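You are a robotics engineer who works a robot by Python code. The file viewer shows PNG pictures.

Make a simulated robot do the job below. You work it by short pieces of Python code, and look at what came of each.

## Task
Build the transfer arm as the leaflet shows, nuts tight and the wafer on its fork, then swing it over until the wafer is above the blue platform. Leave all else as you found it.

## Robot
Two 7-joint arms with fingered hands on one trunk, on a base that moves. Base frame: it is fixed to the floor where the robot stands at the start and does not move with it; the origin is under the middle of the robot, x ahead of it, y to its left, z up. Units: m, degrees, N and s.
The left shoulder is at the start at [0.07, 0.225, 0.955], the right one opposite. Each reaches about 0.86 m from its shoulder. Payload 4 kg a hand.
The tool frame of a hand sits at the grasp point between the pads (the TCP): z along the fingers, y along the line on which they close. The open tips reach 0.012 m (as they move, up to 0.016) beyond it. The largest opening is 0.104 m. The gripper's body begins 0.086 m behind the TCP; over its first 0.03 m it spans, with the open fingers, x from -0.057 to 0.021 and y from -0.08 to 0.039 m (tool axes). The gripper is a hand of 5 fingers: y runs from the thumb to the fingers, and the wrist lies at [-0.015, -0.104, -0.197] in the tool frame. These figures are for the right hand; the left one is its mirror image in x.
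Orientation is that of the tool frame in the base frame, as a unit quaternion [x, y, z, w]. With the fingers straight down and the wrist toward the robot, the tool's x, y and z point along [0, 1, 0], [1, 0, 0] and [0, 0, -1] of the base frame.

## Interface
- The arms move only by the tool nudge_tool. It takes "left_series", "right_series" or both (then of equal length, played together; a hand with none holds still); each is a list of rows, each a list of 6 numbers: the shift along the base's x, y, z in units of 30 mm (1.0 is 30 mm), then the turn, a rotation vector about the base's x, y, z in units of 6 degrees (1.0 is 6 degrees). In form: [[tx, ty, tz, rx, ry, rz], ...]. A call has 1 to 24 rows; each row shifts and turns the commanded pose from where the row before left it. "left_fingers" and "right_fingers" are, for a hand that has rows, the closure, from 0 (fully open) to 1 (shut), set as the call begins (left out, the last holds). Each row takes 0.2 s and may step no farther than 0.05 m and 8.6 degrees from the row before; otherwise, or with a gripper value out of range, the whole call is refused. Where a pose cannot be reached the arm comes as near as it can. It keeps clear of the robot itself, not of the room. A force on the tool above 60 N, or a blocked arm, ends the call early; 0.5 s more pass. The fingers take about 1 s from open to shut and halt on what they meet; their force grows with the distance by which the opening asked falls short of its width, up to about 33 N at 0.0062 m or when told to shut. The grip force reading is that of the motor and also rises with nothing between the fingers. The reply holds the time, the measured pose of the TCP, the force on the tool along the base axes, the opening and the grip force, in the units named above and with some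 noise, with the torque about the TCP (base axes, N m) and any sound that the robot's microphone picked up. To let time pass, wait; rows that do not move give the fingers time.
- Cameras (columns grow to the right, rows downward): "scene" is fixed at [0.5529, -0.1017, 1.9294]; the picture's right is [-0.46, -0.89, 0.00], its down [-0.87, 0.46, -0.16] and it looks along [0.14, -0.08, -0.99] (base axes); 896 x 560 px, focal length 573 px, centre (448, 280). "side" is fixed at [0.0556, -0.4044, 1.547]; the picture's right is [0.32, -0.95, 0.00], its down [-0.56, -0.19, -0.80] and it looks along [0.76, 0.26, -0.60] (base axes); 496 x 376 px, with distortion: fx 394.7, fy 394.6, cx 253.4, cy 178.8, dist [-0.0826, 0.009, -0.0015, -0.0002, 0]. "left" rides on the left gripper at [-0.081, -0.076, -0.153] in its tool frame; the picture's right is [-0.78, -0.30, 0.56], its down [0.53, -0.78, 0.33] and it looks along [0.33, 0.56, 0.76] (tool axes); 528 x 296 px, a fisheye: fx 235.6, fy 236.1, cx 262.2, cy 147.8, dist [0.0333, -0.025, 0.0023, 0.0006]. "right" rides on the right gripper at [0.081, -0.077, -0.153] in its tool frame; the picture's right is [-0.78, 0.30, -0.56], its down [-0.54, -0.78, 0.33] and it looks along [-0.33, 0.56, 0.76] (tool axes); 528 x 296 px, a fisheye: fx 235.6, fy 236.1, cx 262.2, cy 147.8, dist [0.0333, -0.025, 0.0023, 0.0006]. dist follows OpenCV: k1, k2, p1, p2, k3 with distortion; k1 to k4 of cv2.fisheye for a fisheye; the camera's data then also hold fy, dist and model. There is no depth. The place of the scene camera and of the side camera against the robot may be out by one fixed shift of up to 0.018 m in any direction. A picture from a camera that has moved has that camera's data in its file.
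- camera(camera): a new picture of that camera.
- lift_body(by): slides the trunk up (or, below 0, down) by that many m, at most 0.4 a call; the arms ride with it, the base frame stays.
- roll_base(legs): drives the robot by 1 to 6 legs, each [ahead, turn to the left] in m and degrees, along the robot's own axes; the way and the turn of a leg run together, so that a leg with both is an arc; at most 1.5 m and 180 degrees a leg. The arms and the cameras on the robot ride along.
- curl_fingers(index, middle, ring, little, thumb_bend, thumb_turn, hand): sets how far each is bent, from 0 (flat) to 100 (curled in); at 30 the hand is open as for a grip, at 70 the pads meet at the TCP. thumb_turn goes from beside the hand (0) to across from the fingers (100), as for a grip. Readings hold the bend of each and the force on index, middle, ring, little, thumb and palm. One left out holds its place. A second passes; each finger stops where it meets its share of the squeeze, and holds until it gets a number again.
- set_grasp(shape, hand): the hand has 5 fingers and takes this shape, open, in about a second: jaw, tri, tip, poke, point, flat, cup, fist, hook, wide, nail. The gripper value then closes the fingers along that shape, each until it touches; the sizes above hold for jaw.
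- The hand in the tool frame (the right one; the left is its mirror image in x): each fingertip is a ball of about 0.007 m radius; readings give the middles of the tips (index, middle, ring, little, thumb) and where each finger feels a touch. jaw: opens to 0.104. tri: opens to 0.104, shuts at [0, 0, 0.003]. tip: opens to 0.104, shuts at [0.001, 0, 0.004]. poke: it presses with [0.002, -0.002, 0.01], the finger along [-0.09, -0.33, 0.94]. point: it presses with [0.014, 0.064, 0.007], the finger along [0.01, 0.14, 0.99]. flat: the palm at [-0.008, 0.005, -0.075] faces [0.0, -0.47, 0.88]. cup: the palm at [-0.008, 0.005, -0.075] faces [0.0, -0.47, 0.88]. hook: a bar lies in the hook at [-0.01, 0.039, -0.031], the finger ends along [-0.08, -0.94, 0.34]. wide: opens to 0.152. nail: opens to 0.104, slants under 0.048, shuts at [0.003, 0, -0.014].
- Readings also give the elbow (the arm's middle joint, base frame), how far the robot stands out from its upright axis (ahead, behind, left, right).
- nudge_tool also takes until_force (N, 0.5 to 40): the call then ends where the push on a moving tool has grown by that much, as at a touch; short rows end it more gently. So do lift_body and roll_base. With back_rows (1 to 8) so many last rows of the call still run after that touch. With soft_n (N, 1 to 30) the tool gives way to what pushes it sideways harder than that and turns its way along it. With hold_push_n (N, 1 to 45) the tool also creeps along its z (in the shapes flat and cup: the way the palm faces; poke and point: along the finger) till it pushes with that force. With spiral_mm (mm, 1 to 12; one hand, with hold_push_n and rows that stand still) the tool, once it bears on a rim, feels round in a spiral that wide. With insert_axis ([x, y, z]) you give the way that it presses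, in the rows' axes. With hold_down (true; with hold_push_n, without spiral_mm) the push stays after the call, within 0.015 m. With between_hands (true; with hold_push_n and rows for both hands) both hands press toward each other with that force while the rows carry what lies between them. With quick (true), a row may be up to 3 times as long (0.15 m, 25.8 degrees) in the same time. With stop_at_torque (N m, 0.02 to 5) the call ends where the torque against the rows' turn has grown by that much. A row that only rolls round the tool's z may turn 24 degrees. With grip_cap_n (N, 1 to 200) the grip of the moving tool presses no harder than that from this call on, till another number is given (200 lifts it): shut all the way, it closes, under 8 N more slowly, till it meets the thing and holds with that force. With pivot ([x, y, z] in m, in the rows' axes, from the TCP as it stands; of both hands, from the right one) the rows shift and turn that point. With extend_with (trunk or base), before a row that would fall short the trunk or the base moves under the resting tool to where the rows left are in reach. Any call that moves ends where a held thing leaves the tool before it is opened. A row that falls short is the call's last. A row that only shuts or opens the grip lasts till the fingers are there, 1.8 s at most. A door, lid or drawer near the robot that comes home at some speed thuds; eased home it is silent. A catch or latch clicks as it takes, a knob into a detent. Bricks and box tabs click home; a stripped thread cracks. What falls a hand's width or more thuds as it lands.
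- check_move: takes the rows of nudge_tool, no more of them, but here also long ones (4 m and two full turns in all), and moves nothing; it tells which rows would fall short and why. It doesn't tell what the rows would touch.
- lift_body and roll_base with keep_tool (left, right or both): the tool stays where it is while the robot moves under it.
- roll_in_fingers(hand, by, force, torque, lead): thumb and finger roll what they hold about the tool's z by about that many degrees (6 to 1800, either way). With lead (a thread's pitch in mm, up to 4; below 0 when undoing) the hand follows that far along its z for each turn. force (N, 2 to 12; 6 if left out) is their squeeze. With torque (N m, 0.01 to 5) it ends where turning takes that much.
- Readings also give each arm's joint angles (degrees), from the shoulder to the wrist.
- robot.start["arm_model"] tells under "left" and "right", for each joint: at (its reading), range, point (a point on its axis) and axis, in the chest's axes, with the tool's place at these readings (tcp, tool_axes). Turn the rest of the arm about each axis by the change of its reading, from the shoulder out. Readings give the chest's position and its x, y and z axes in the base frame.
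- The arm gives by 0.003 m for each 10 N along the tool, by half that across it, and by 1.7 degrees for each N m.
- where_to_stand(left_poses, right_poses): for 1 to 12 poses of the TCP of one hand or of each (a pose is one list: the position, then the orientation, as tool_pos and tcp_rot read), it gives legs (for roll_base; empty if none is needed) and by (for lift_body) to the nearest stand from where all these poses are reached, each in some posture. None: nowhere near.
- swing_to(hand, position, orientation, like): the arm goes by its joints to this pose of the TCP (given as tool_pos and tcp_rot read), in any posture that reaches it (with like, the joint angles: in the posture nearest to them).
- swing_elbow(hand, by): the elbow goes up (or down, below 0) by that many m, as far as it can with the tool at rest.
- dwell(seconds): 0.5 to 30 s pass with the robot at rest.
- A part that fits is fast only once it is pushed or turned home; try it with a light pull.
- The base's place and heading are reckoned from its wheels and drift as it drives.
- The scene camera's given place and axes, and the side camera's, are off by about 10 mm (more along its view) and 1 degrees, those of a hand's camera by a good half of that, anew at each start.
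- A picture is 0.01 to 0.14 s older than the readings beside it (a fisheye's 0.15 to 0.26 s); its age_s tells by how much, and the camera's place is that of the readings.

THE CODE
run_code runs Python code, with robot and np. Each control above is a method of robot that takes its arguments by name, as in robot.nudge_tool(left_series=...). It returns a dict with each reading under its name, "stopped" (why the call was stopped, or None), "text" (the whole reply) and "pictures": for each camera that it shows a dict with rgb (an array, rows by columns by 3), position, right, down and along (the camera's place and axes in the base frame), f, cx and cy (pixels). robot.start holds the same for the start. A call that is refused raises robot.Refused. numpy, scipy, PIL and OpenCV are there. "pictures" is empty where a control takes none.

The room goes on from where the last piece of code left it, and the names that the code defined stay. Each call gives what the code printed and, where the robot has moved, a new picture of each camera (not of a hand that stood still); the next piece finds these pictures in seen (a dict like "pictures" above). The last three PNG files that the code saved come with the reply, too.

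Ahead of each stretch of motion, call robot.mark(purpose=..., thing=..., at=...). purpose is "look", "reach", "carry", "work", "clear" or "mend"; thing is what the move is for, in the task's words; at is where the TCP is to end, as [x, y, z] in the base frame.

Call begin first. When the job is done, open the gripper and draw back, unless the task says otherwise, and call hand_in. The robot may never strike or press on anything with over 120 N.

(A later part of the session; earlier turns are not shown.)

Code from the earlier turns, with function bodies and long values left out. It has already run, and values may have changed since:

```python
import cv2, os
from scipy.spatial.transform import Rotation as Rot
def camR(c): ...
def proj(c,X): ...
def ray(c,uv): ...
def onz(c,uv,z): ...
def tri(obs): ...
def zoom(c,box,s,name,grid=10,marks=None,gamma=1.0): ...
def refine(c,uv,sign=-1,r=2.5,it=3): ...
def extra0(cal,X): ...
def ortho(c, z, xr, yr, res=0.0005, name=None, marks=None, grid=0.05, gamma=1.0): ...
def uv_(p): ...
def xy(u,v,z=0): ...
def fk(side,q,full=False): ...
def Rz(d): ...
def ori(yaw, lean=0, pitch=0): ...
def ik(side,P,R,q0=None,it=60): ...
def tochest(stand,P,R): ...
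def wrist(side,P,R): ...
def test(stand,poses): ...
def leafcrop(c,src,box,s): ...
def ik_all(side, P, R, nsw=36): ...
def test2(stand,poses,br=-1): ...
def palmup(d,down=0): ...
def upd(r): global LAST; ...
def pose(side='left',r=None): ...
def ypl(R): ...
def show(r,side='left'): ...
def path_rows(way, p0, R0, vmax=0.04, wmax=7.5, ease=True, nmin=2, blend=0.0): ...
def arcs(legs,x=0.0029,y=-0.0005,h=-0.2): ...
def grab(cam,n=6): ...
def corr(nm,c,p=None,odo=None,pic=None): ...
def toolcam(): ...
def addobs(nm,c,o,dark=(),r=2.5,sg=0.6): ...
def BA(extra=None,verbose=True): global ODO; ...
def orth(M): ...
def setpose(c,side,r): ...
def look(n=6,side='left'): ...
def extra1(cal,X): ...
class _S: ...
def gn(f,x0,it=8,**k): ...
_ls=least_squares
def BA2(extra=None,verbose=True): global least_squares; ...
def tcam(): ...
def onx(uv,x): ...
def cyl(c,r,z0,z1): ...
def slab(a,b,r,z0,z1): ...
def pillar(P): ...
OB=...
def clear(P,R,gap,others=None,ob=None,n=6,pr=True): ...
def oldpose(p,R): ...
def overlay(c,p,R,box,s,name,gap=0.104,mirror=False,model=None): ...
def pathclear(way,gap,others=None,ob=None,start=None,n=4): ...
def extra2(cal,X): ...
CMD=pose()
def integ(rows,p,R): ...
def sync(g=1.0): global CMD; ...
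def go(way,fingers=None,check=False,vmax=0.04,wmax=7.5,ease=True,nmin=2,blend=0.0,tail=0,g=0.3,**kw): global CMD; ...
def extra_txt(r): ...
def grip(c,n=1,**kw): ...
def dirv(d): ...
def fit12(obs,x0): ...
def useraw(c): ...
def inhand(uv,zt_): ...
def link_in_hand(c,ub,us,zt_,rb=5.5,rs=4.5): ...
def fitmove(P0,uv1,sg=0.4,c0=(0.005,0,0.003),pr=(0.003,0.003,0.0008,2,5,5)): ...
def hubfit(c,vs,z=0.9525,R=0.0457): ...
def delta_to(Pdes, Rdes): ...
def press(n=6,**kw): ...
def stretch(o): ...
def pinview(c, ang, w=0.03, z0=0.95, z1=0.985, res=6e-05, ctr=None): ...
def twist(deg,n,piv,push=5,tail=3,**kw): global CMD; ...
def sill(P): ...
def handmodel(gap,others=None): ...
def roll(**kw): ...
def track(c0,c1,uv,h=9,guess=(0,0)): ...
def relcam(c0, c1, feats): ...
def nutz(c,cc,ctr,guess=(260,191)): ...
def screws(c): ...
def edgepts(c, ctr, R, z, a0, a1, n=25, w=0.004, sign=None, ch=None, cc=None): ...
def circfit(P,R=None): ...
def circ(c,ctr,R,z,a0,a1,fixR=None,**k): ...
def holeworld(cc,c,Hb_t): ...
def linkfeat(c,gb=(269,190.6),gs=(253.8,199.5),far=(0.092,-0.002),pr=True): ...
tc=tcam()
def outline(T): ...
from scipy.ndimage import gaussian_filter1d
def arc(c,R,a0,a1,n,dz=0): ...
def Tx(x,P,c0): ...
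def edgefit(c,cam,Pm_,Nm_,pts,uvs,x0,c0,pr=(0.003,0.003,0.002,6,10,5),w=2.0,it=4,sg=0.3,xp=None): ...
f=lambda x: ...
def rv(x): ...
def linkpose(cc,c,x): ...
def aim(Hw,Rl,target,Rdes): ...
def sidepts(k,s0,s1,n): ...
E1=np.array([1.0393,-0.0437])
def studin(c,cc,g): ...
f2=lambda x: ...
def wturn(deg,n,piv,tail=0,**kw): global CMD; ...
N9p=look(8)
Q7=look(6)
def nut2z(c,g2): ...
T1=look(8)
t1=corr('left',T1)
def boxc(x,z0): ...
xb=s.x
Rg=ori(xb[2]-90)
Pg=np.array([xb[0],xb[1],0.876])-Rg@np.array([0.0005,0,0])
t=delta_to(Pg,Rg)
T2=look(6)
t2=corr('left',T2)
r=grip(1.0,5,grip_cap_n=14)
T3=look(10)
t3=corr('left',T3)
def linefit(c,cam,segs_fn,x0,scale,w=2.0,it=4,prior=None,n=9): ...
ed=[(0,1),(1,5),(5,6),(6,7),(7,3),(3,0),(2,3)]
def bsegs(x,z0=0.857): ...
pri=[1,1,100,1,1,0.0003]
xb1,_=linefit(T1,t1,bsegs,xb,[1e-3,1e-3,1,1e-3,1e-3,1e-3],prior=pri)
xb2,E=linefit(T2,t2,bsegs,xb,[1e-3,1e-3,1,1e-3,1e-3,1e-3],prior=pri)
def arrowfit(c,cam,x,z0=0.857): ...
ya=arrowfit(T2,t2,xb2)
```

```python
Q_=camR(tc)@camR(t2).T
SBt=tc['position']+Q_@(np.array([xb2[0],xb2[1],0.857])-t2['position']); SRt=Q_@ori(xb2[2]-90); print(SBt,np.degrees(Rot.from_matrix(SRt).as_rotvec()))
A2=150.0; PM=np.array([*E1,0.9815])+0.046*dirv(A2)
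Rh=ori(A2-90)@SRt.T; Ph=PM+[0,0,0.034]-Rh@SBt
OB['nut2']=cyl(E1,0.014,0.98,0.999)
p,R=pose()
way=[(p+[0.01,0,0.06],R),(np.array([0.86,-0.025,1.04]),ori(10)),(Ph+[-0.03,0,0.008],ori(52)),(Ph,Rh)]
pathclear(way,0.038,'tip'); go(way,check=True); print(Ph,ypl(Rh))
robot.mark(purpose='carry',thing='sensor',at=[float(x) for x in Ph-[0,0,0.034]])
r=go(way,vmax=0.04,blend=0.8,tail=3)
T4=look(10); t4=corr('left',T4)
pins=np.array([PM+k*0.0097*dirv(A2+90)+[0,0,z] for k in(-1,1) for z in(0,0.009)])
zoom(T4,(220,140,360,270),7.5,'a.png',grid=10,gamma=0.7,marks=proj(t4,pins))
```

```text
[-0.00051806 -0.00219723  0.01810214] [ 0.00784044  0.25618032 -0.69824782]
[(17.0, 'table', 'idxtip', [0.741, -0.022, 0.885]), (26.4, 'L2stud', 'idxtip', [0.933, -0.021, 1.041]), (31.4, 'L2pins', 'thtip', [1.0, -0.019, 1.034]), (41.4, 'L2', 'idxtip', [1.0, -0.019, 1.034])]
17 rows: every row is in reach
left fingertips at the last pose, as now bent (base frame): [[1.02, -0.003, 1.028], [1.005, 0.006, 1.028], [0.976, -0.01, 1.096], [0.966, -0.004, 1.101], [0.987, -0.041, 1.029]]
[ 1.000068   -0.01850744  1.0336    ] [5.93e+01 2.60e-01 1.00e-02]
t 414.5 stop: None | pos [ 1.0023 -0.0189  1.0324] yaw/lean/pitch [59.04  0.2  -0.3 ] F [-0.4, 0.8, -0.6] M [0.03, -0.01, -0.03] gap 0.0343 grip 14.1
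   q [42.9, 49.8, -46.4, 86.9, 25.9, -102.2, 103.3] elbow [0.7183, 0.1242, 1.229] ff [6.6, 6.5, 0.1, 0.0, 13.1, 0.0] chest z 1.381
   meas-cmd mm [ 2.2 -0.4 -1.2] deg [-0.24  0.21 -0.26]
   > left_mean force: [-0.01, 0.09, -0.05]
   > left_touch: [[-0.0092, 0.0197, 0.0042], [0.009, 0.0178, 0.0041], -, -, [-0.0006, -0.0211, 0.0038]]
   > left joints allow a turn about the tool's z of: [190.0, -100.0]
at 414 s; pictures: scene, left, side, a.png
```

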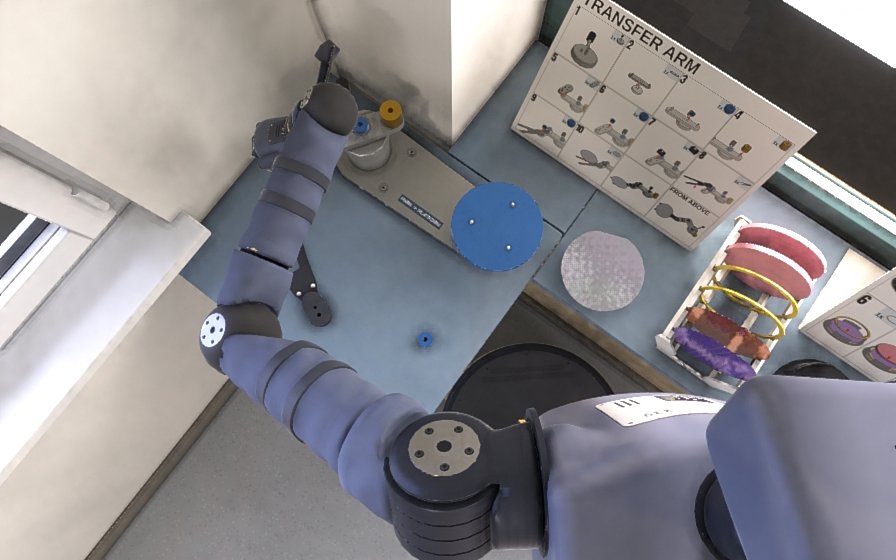

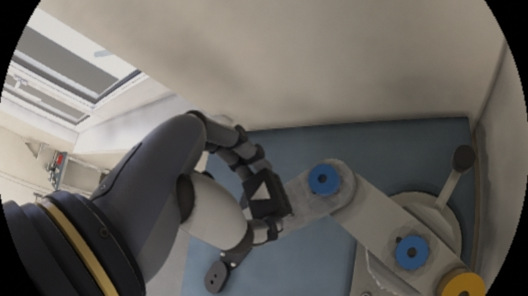

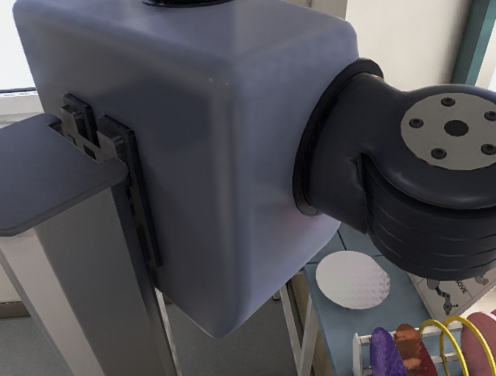

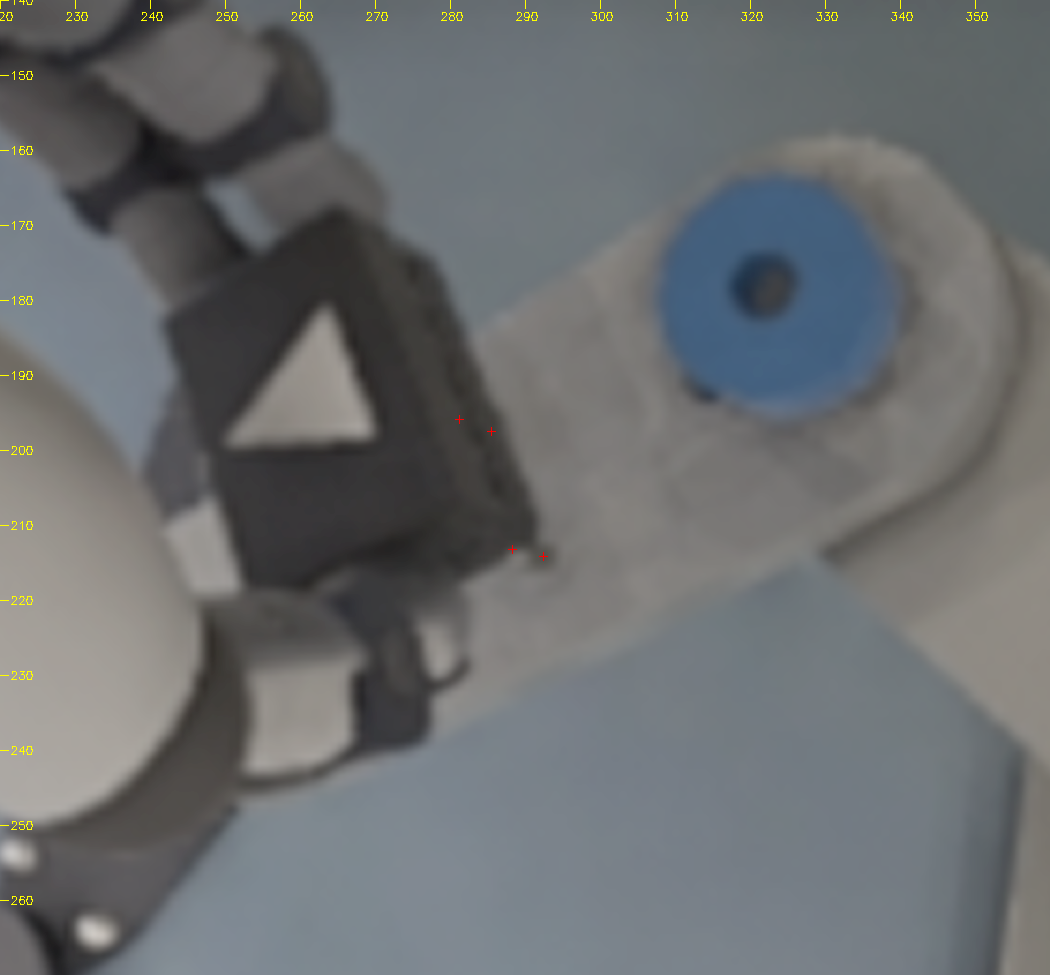

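```python
ZL2=0.9820; ZN2=0.9985
def l2fit(c,cc,g2,s0=(0.012,0.03),s1=(0.022,0.06),a0=150.,show_=None):
    u2=refine(c,g2,-1,6.5); n2=onz(cc,u2,ZN2)
    g1=proj(cc,np.array([[1.025,-0.1422,0.984]]))[0]; u1=refine(c,refine(c,g1,-1,7),-1,6.5); n1=onz(cc,u1,0.984)
    def sg(x):
        C=np.array([n2[0],n2[1],0])+x[1]*dirv(a0+90); d=dirv(x[0]); n=dirv(x[0]-90)
        e=lambda s,k,z: C+s*d+k*(0.024-0.025*s)*n+[0,0,z]
        return [(e(s0[0],1,ZL2),e(s0[1],1,ZL2)),(e(s1[0],-1,ZL2-0.014),e(s1[1],-1,ZL2-0.014))]
    x,E=linefit(c,cc,sg,[a0,0],[1,1e-3],prior=[3,0.0003],n=14)
    print('nut2',np.round(n2,4),'nut1',np.round(n1,4),'dist',round(np.linalg.norm((n2-n1)[:2]),4),'L1 dir',round(np.degrees(np.arctan2(*(n2-n1)[1::-1])),2),'L2 dir',round(x[0],2))
    return n2,n1,x,E
def sensorpose(c,cc):
    # arrow shift against the reference picture, in the sensor's top plane
    Qw=camR(cc)@camR(tc).T; B=cc['position']+Qw@(SBt-tc['position']); R=Qw@SRt
    C=B-R[:,2]*xb2[5]
    def sg(y):
        d=Rz(y[2])@R[:,0]; n=Rz(y[2])@R[:,1]; C2=C+y[0]*R[:,0]+y[1]*R[:,1]
        A=[C2+ya[0]*d+ya[1]*n,C2+ya[2]*d+ya[3]*n,C2+ya[4]*d+ya[5]*n]; return [(A[0],A[1]),(A[1],A[2]),(A[2],A[0])]
    y,_=linefit(c,cc,sg,[0,0,0],[1e-3,1e-3,1])
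    B=B+y[0]*R[:,0]+y[1]*R[:,1]; R=Rz(y[2])@R; print('sensor bottom',np.round(B,4),ypl(R)); return B,R
n2,n1,xL,E=l2fit(T4,t4,(321.7,178))
B,Rs_=sensorpose(T4,t4)
pb=onz(t4,(292,214.3),ZL2); v=pb-n2; print('pin',pb,v@dirv(xL[0]),v@dirv(xL[0]+90))
zoom(T4,(220,140,360,270),7.5,'a.png',grid=10,gamma=0.7,marks=E)
```

```text
fit [150.4677   0.    ] sd [3.136e-01 2.000e-04] rms 2.09
nut2 [ 1.0394 -0.043   0.9985] nut1 [ 1.0247 -0.1427  0.984 ] dist 0.1007 L1 dir 81.63 L2 dir 150.47
fit [ 1.000e-04  1.000e-04 -3.316e-01] sd [1.000e-04 1.000e-04 6.342e-01] rms 0.53
sensor bottom [ 1.0016 -0.021   1.0143] [59.4  -0.06 -0.31]
pin [ 0.99437219 -0.02901093  0.982     ] 0.04608534771266219 0.009986092505687437
at 414 s; pictures: a.png
```

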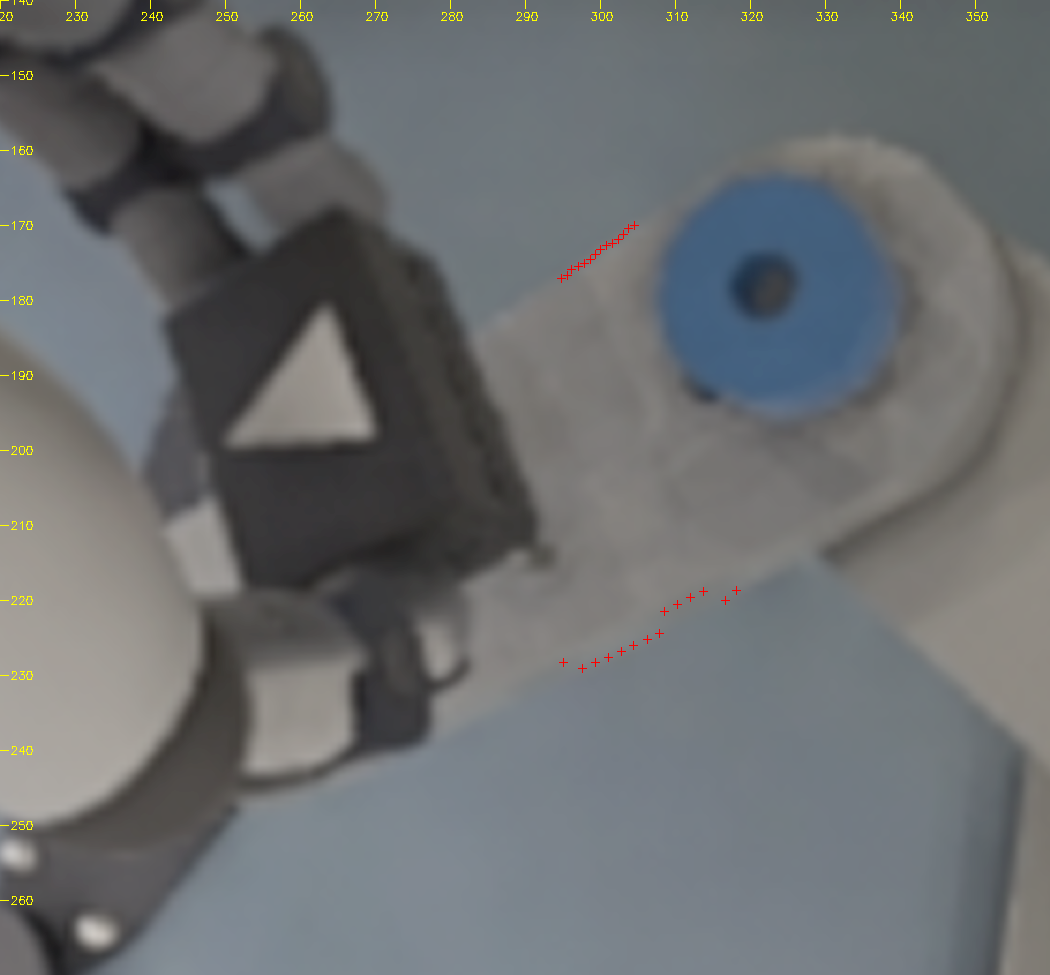

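```python
A2=150.3; PM=n2+0.046*dirv(A2)
t=aim(B,Rs_,np.array([PM[0],PM[1],0.9955]),ori(A2-90))
r=go([t],vmax=0.007,tail=3)
T5=look(10); t5=corr('left',T5)
n2,n1,xL,E=l2fit(T5,t5,proj(t5,n2[None])[0],s0=(0.01,0.024),s1=(0.02,0.05))
B,Rs_=sensorpose(T5,t5); PM=n2+0.046*dirv(A2); print('PM',PM,'diff mm',np.round((PM-B)[:2]*1000,1))
zoom(T5,(220,140,360,270),7.5,'a.png',grid=10,gamma=0.7,marks=E)
```

```text
t 416.4 stop: None | pos [ 0.9985 -0.0163  1.0129] yaw/lean/pitch [59.87  0.13  0.39] F [0.1, 0.2, 0.0] M [0.0, -0.03, 0.0] gap 0.0342 grip 13.9
   q [41.2, 49.1, -46.8, 85.9, 24.5, -101.1, 105.0] elbow [0.7144, 0.1205, 1.2193] ff [7.5, 5.9, 0.0, 0.0, 13.4, 0.1] chest z 1.381
   meas-cmd mm [ 0.   1.6 -1.5] deg [ 0.23  0.06 -0.25]
   > left_mean force: [0.0, -0.17, -0.16]
   > left_touch: [[-0.0085, 0.02, 0.0044], [0.009, 0.018, 0.0038], -, -, [0.0, -0.0218, 0.0037]]
   > left joints allow a turn about the tool's z of: [190.0, -90.0]
fit [1.375259e+02 5.700000e-03] sd [4.281e-01 2.000e-04] rms 4.26
nut2 [ 1.0377 -0.0431  0.9985] nut1 [ 1.0231 -0.1421  0.984 ] dist 0.1 L1 dir 81.58 L2 dir 137.53
fit [ 3.000e-04  1.000e-04 -2.448e-01] sd [1.00e-04 1.00e-04 6.38e-01] rms 0.48
sensor bottom [ 0.9977 -0.0181  0.9948] [60.33 -0.12  0.38]
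PM [ 0.99778893 -0.02035734  0.9985    ] diff mm [ 0.1 -2.2]
at 416 s; pictures: scene, left, side, a.png
```

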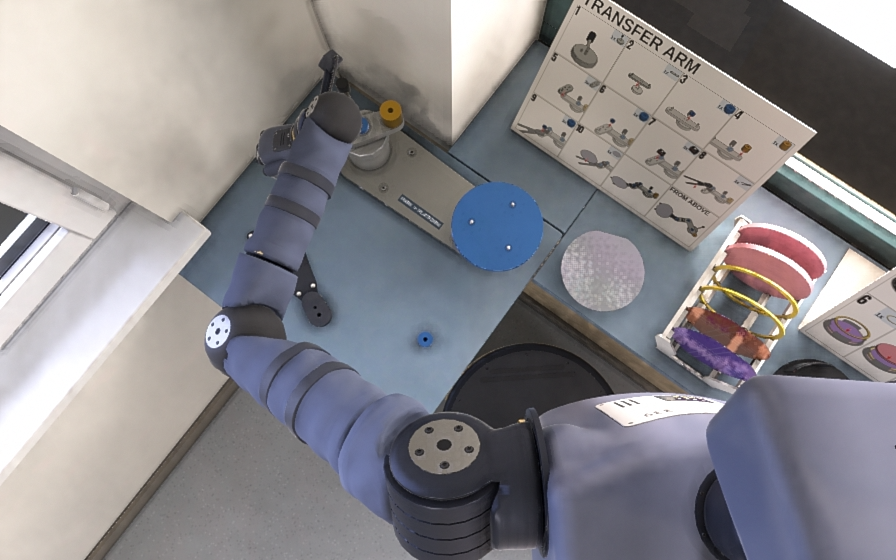

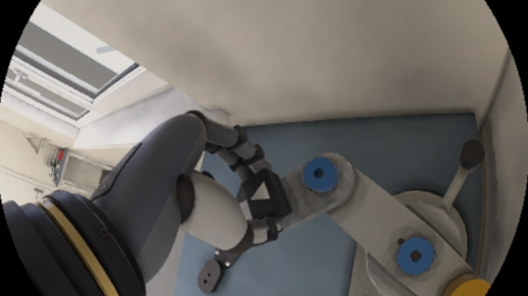

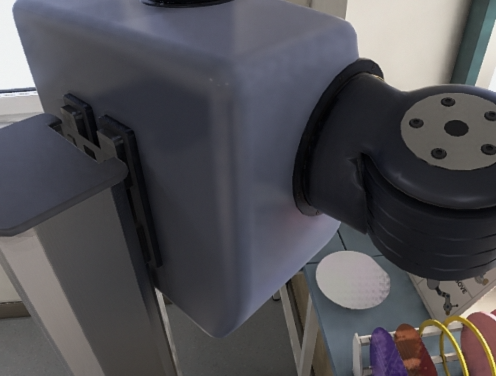

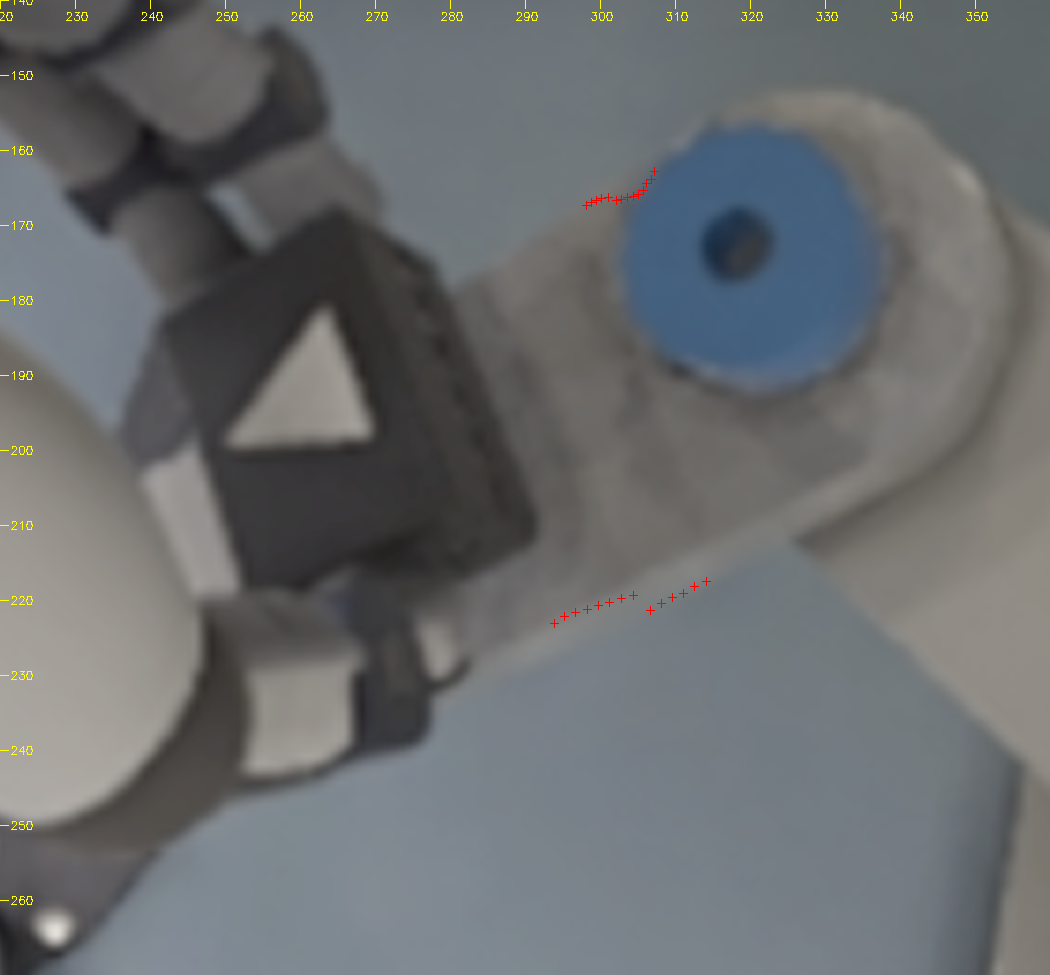

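```python
d=(PM-B)*[1,1,0]; p0=CMD[0].copy()
r=go([(p0+d+[0,0,-0.001],CMD[1]),(p0+d+[0,0,-0.016],CMD[1])],vmax=0.0015,until_force=3)
T6=look(10); t6=corr('left',T6)
def nuts(c,cc):
    g=proj(cc,np.array([[1.025,-0.1422,0.984],[1.039,-0.0433,ZN2]])); n1=onz(cc,refine(c,refine(c,g[0],-1,7),-1,6.5),0.984); n2=onz(cc,refine(c,refine(c,g[1],-1,7),-1,6.5),ZN2)
    a=np.degrees(np.arctan2(*(n2-n1)[1::-1])); print('nut2',np.round(n2,4),'nut1',np.round(n1,4),'dist',round(np.linalg.norm((n2-n1)[:2]),4),'L1 dir',round(a,2)); return n1,n2,a
n1,n2,a1=nuts(T6,t6); B,Rs_=sensorpose(T6,t6); PM=n2+0.046*dirv(a1+68.7); print('PM',PM,'diff mm',np.round((PM-B)[:2]*1000,1))
zoom(T6,(220,140,360,270),7.5,'a.png',grid=10,gamma=0.7)
```

```text
t 419.3 stop: stopped in row 12 (left hand): the force on the tool changed by as much as was asked; the commanded pose now lies on the row's line, as far along as the tool got | pos [ 0.9999 -0.0203  1.0039] yaw/lean/pitch [5.987e+01 2.000e-02 3.600e-01] F [0.9, 0.5, -0.3] M [0.02, -0.02, 0.01] gap 0.0336 grip 14.0
   q [41.8, 48.7, -48.7, 84.7, 24.9, -99.9, 106.0] elbow [0.7162, 0.1174, 1.2193] ff [6.8, 6.1, 0.0, 0.0, 12.7, 0.0] chest z 1.3811
   meas-cmd mm [ 1.4 -0.7  5.9] deg [ 0.19  0.15 -0.17]
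   > left_touch: [[-0.0092, 0.0181, 0.0039], [0.0085, 0.0176, 0.0044], -, -, [0.0001, -0.0216, 0.0028]]
   > left joints allow a turn about the tool's z of: [190.0, -90.0]
nut2 [ 1.0383 -0.0439  0.9985] nut1 [ 1.0239 -0.143   0.984 ] dist 0.1001 L1 dir 81.76
fit [ 3.0000e-04 -1.0000e-04 -1.5589e+00] sd [1.000e-04 1.000e-04 6.351e-01] rms 0.39
sensor bottom [ 0.999  -0.0223  0.9858] [59.01 -0.23  0.36]
PM [ 0.99827315 -0.02124015  0.9985    ] diff mm [-0.8  1.1]
at 419 s; pictures: scene, left, side, a.png
```

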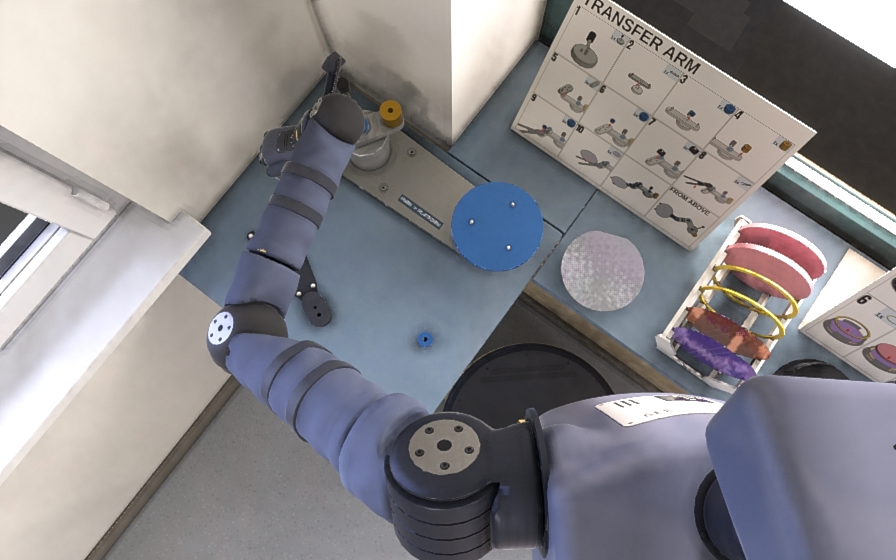

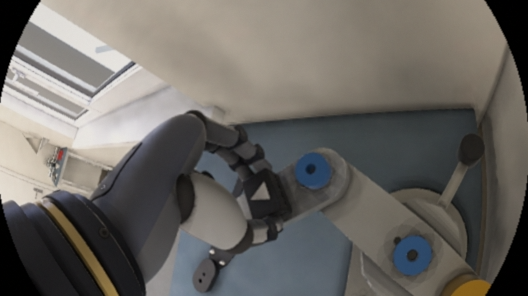

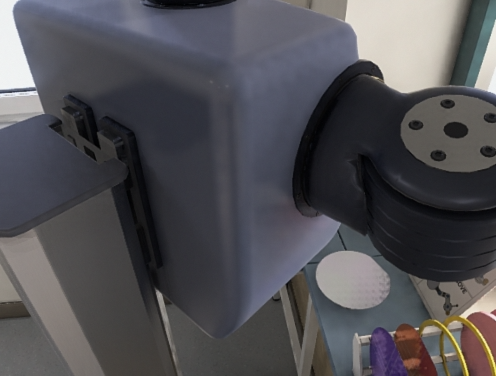

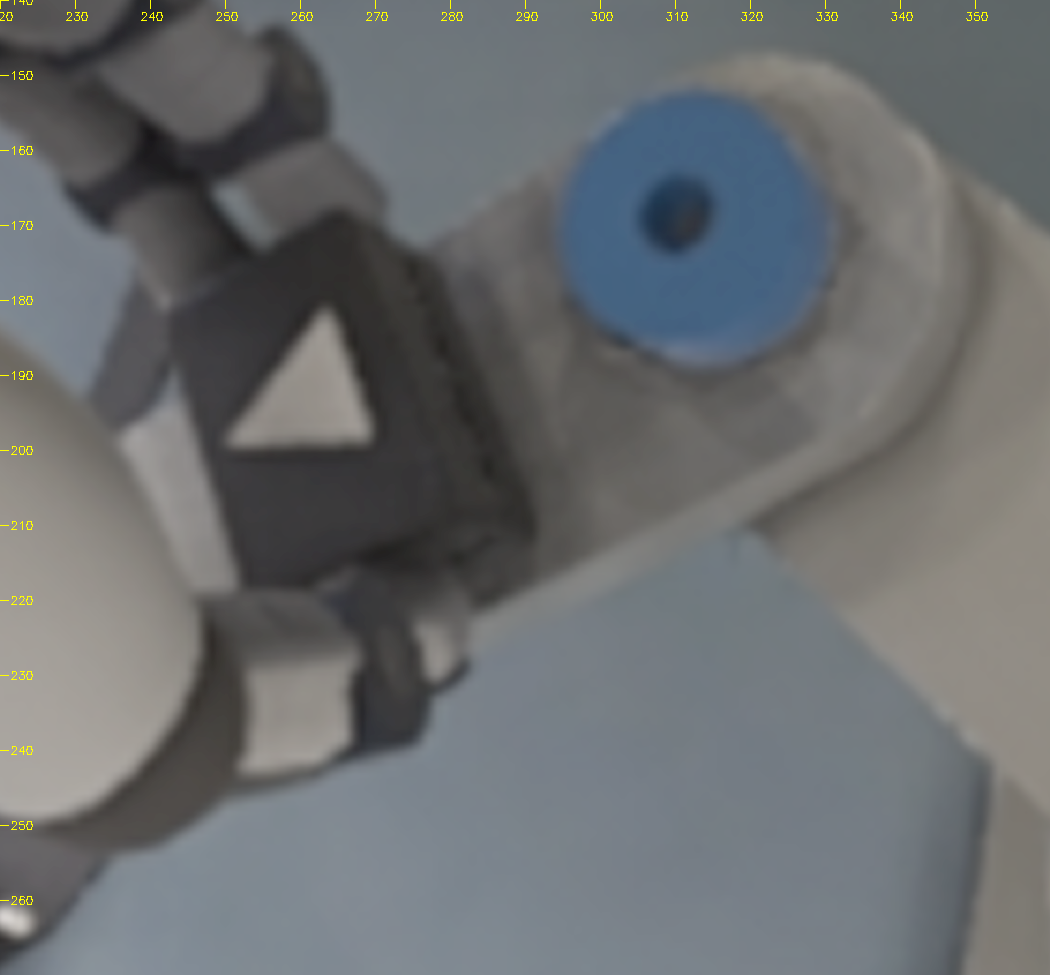

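```python
robot.mark(purpose='work',thing='sensor',at=[float(x) for x in CMD[0]-[0,0,0.004]])
r=press(6,hold_push_n=6)
T7=look(10); t7=corr('left',T7)
n1,n2,a1=nuts(T7,t7); B,Rs_=sensorpose(T7,t7); PM=n2+0.046*dirv(a1+68.7); print('PM',PM,'diff mm',np.round((PM-B)[:2]*1000,1))
zoom(T7,(220,140,360,270),7.5,'a.png',grid=10,gamma=0.7)
```

```text
t 420.6 stop: None | pos [ 0.9993 -0.0188  1.0001] yaw/lean/pitch [60.09  0.52  0.26] F [1.5, -0.6, 5.8] M [0.01, 0.03, -0.02] gap 0.0336 grip 13.4
   q [41.3, 48.5, -48.7, 84.3, 24.5, -99.2, 106.4] elbow [0.7146, 0.1205, 1.2198] ff [7.1, 6.4, 0.1, 0.0, 13.1, 0.1] chest z 1.3813
   > left_mean force: [1.05, -0.41, 2.95]
   > left_touch: [[-0.0087, 0.0191, 0.0036], [0.0088, 0.0182, 0.0041], -, -, [0.0005, -0.0215, 0.0027]]
   > left joints allow a turn about the tool's z of: [190.0, -90.0]
   > heard: snap
nut2 [ 1.0381 -0.0421  0.9985] nut1 [ 1.0241 -0.1419  0.984 ] dist 0.1008 L1 dir 82.0
fit [ 5.000e-04  2.000e-04 -4.104e-01] sd [1.00e-04 1.00e-04 6.23e-01] rms 0.47
sensor bottom [ 0.9985 -0.0206  0.982 ] [60.38  0.27  0.25]
PM [ 0.99800364 -0.01957805  0.9985    ] diff mm [-0.5  1. ]
at 421 s; pictures: scene, left, side, a.png
```

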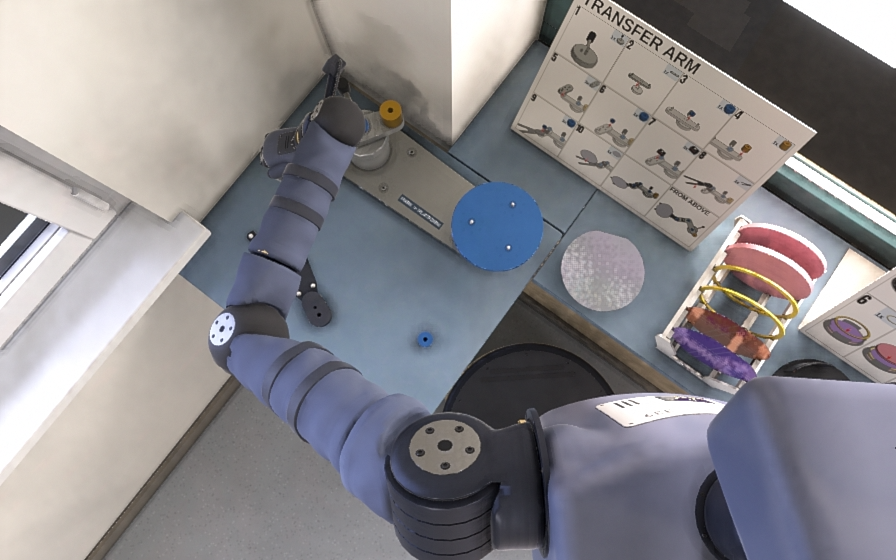

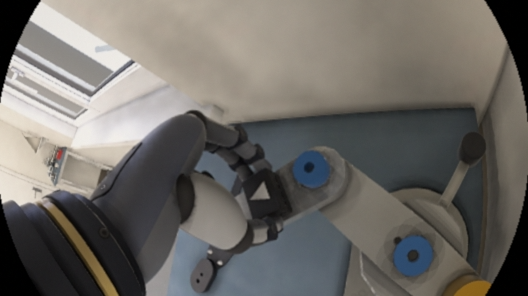

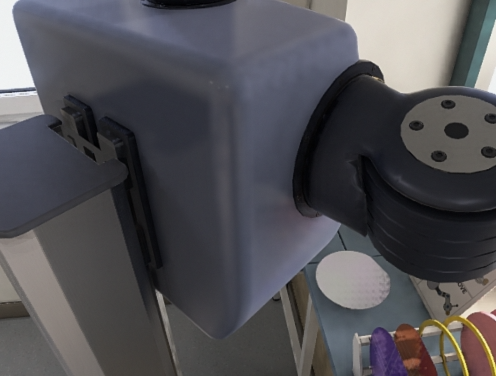

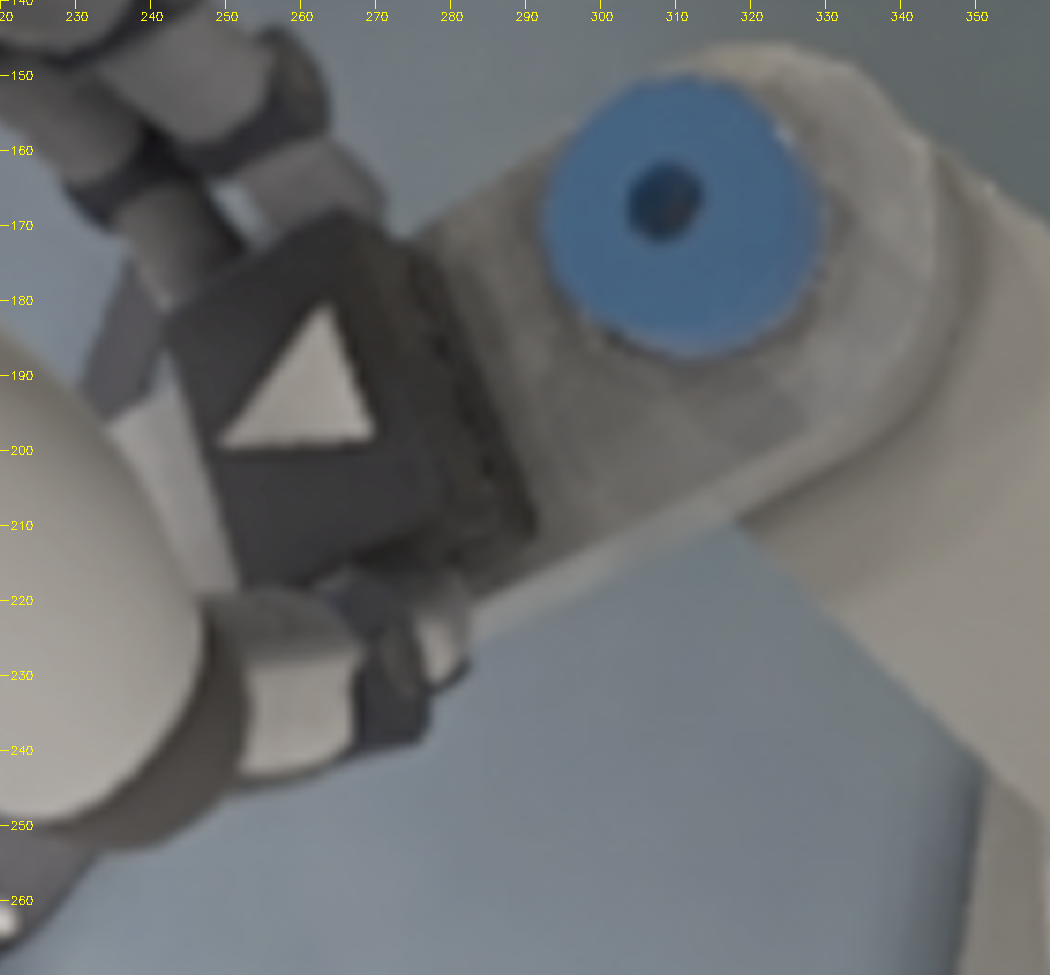

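```python
OB['sensor']=slab(PM+0.008*dirv(A2+90),PM-0.008*dirv(A2+90),0.016,0.98,1.006); OB.pop('L2pins',None)
FH=np.array([0.778,0.083,0.869]); aF=3.0
Rf=ori(aF-90); Pf=FH+0.008*dirv(aF); Pf[2]=0.905
p,R=pose()
way=[(p+[0,0,0.035],R),(np.array([0.90,0.04,1.04]),ori(-10)),(Pf+[0.01,0,0.06],ori(-75)),(Pf,Rf)]
pathclear(way,0.06,'tip'); go(way,check=True)
go(way+[(Pf-[0,0,0.035],Rf)],check=True)
print([(j['range']) for j in robot.start['arm_model']['left']['joints']] if 'joints' in robot.start['arm_model']['left'] else robot.start['arm_model']['left'])
```

```text
[(4.2, 'sensor', 'thtip', [0.999, -0.019, 1.01]), (20.0, 'L2', 'thtip', [0.999, -0.019, 1.01]), (30.8, 'L2stud', 'idxtip', [0.921, 0.027, 1.039]), (37.0, 'table', 'idxtip', [0.786, 0.083, 0.905])]
22 rows: every row is in reach
left fingertips at the last pose, as now bent (base frame): [[0.777, 0.059, 0.897], [0.795, 0.06, 0.897], [0.81, 0.089, 0.967], [0.821, 0.089, 0.972], [0.784, 0.11, 0.898]]
23 rows: every row is in reach
left fingertips at the last pose, as now bent (base frame): [[0.778, 0.059, 0.862], [0.796, 0.06, 0.862], [0.81, 0.088, 0.932], [0.822, 0.089, 0.937], [0.784, 0.109, 0.863]]
{'at': [124.54, 26.92, -68.0, 73.37, -98.43, 109.29, -135.39], 'range': [[-66.0, 170.0], [-23.0, 147.0], [-147.0, 147.0], [2.0, 144.0], [-164.0, 164.0], [-115.0, 115.0], [-172.0, 172.0]], 'point': [[0.0698, 0.155, 0.0001], [0.0698, 0.225, 0.0001], [0.1425, 0.2699, 0.0501], [0.3149, 0.3579, 0.1779], [0.3617, 0.3056, 0.2507], [0.4329, 0.1659, 0.3916], [0.466, 0.1659, 0.3477]], 'axis': [[0.0, -1.0, 0.0], [-0.5671, 0.0, 0.8236], [-0.7344, -0.4527, -0.5057], [0.6655, -0.334, -0.6675], [-0.3379, 0.6626, -0.6684], [0.5608, 0.7121, 0.4224], [-0.6018, 0.0001, 0.7987]], 'slides': [False, False, False, False, False, False, False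], 'tcp': [0.5374, 0.1509, 0.1944], 'tool_axes': [[-0.0001, 1.0, -0.0003], [1.0, 0.0001, -0.0001], [-0.0001, -0.0003, -1.0]]}
at 421 s; pictures: scene, side
```

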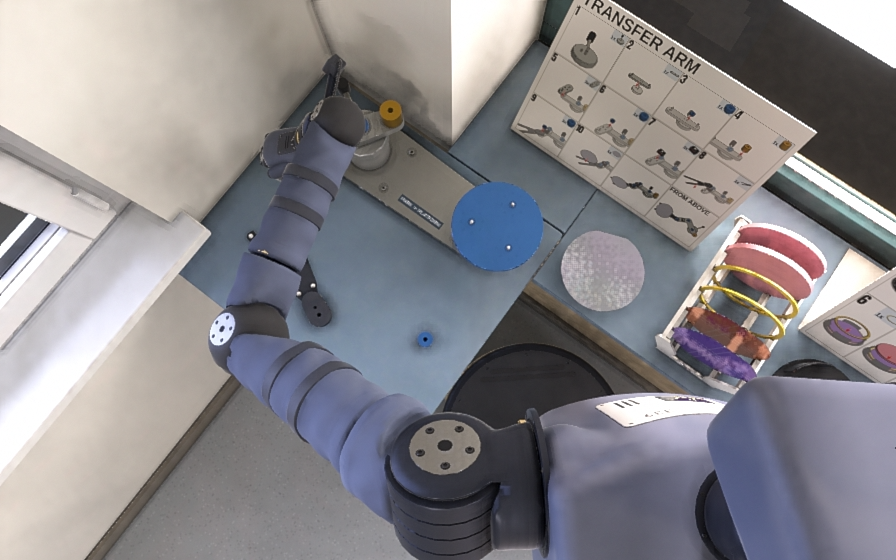

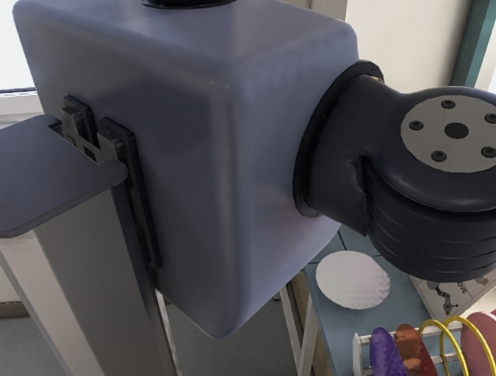

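```python
robot.mark(purpose='clear',thing='sensor',at=[float(x) for x in p+[0,0,0.035]])
r=grip(0.5,2)
r=go([(CMD[0]+[0,0,0.028],CMD[1])],vmax=0.015,ease=False)
robot.mark(purpose='reach',thing='fork',at=[float(Pf[0]),float(Pf[1]),0.87])
r=go(way[1:],fingers=0.33,vmax=0.04,wmax=8,blend=0.8,tail=2)
F1=look(10); f1=corr('left',F1)
zoom(F1,(150,120,370,296),5,'a.png',grid=10,gamma=0.7,marks=proj(f1,np.array([FH,FH+0.016*dirv(aF)])))
```

```text
t 423.2 stop: None | pos [ 0.9996 -0.0189  1.0003] yaw/lean/pitch [60.09  0.52  0.26] F [-0.3, 0.6, -1.2] M [-0.04, 0.01, 0.02] gap 0.052 grip 0.1
   q [41.3, 48.5, -48.7, 84.4, 24.4, -99.3, 106.4] elbow [0.7146, 0.1205, 1.2198] ff [0.0, 0.1, 0.0, 0.0, 0.0, 0.1] chest z 1.3808
   tips [[-0.009, 0.0332, 0.004], [0.0084, 0.033, 0.0038], [0.025, -0.0073, -0.0557], [0.0365, -0.0086, -0.0624], [-0.0006, -0.0349, 0.0026]]
   > left_mean force: [-0.24, -0.08, 0.3]
   > left joints allow a turn about the tool's z of: [190.0, -90.0]
t 424.0 stop: None | pos [ 0.9987 -0.0189  1.0242] yaw/lean/pitch [59.98  0.46  0.48] F [-0.9, 0.7, 1.1] M [0.03, 0.02, 0.01] gap 0.052 grip 0.1
   q [42.6, 49.6, -47.4, 87.0, 25.4, -102.3, 105.3] elbow [0.7181, 0.1212, 1.224] ff [0.0, 0.1, 0.1, 0.0, 0.0, 0.0] chest z 1.3808
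   meas-cmd mm [-0.6 -0.1 -3.9] deg [ 0.22 -0.06 -0.11]
   > left joints allow a turn about the tool's z of: [200.0, -100.0]
t 429.3 stop: None | pos [0.7866 0.0821 0.9017] yaw/lean/pitch [-87.14  -0.    -0.  ] F [0.7, 0.2, 0.9] M [0.05, -0.02, 0.0] gap 0.068 grip 0.1
   q [-29.0, 79.7, -14.8, 89.4, -47.4, 40.0, 78.1] elbow [0.5897, 0.27, 1.3127] ff [0.0, 0.1, 0.0, 0.1, 0.1, 0.1] chest z 1.3797
   meas-cmd mm [ 0.6 -1.3 -3.3] deg [ 0.    0.   -0.14]
   > left_mean force: [0.05, -0.1, -0.35]
   > left joints allow a turn about the tool's z of: [220.0, -30.0]
at 429 s; pictures: scene, left, side, a.png
```

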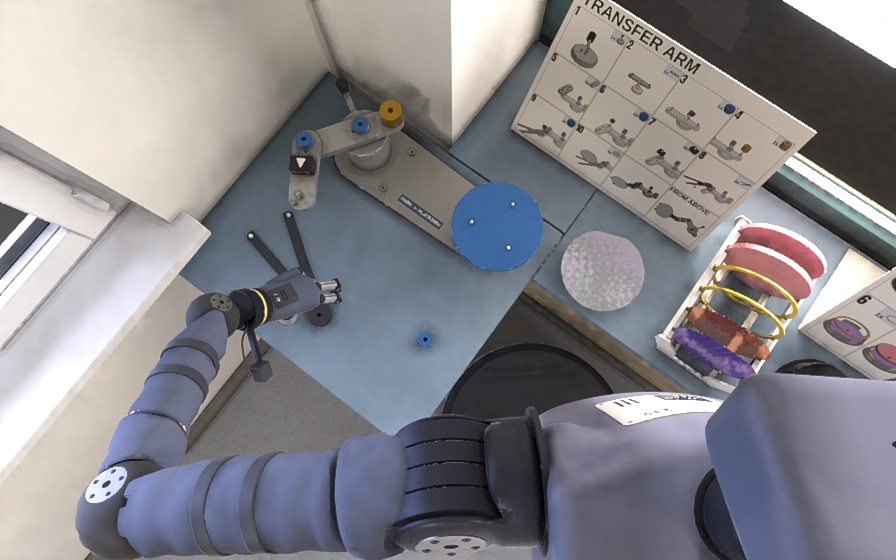

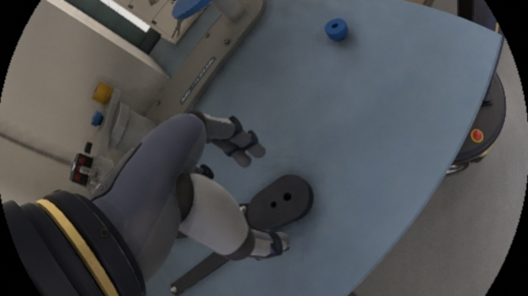

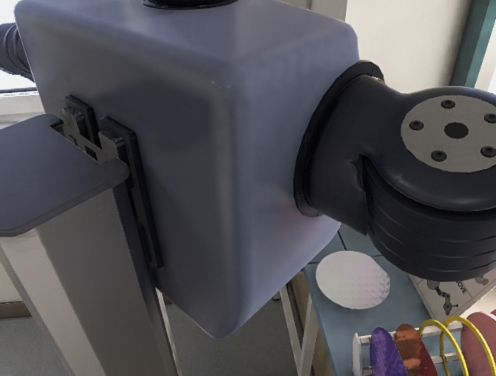

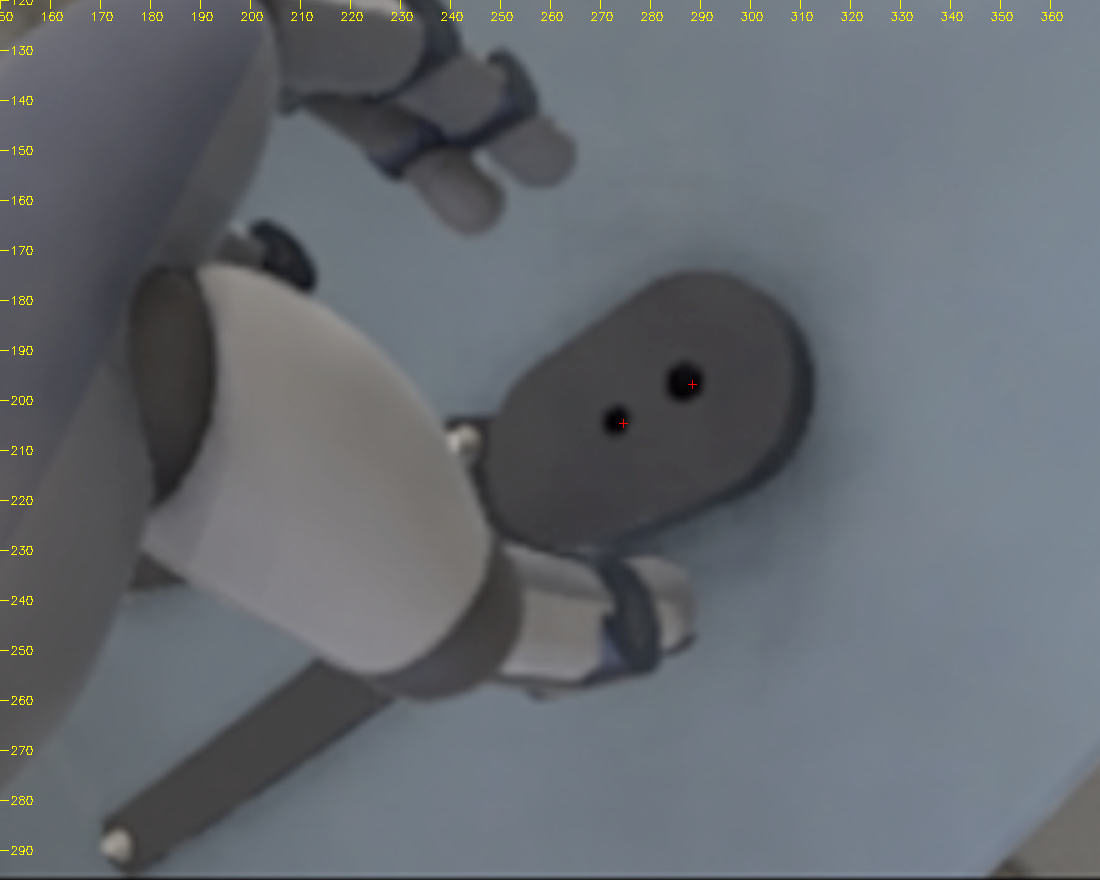

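```python
b=refine(F1,(287,196.3),-1,5); s_=refine(F1,(273.3,204),-1,4.2)
B=onz(f1,b,0.869); S_=onz(f1,s_,0.869); tp=onz(f1,(173.3,289),0.867); print(B,S_,np.linalg.norm(B-S_),np.degrees(np.arctan2(*(S_-B)[1::-1])),tp,np.degrees(np.arctan2(*(tp-B)[1::-1]))-np.degrees(np.arctan2(0.042,0.204)))
ortho(f1,0.869,(0.74,0.86),(0.04,0.13),res=0.00012,name='o.png',grid=0.01,gamma=0.7)
Sx=grab('scene',12); cS=corr('scene',Sx)
print([np.round(onz(cS,refine(Sx,u,1,3.5),0.867),4) for u in [(288,214.5),(250.5,236)]])
E2=E1+0.1*dirv(A2)[:2]; AF=112.
Rp=ori(AF-90); Pp=np.array([*E2,1.02])+0.008*dirv(AF)
Pg=np.array([*(B+0.008*dirv(3))[:2],0.8705]); Rg=ori(-87)
way2=[(Pg,Rg),(Pg+[0,0,0.06],Rg),(np.array([0.80,0.07,1.03]),ori(-55)),(np.array([0.88,0.04,1.04]),ori(-5)),(Pp+[0,0,0.015],Rp),(Pp-[0,0,0.025],Rp)]
r=go(way2,check=True)
```

```text
[0.77942471 0.08203832 0.869     ] [0.79542418 0.08279663 0.869     ] 0.016017429041216894 2.7135647723891547 [0.97265917 0.13408081 0.867     ] 3.4397825840737024
[array([0.9805, 0.053 , 0.867 ]), array([0.9764, 0.1344, 0.867 ])]
20 rows: every row is in reach
left fingertips at the last pose, as now bent (base frame): [[0.991, 0.02, 0.989], [0.985, 0.037, 0.989], [0.932, 0.033, 1.048], [0.928, 0.043, 1.055], [0.91, -0.003, 0.99]]
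at 429 s; pictures: scene, side, o.png
```

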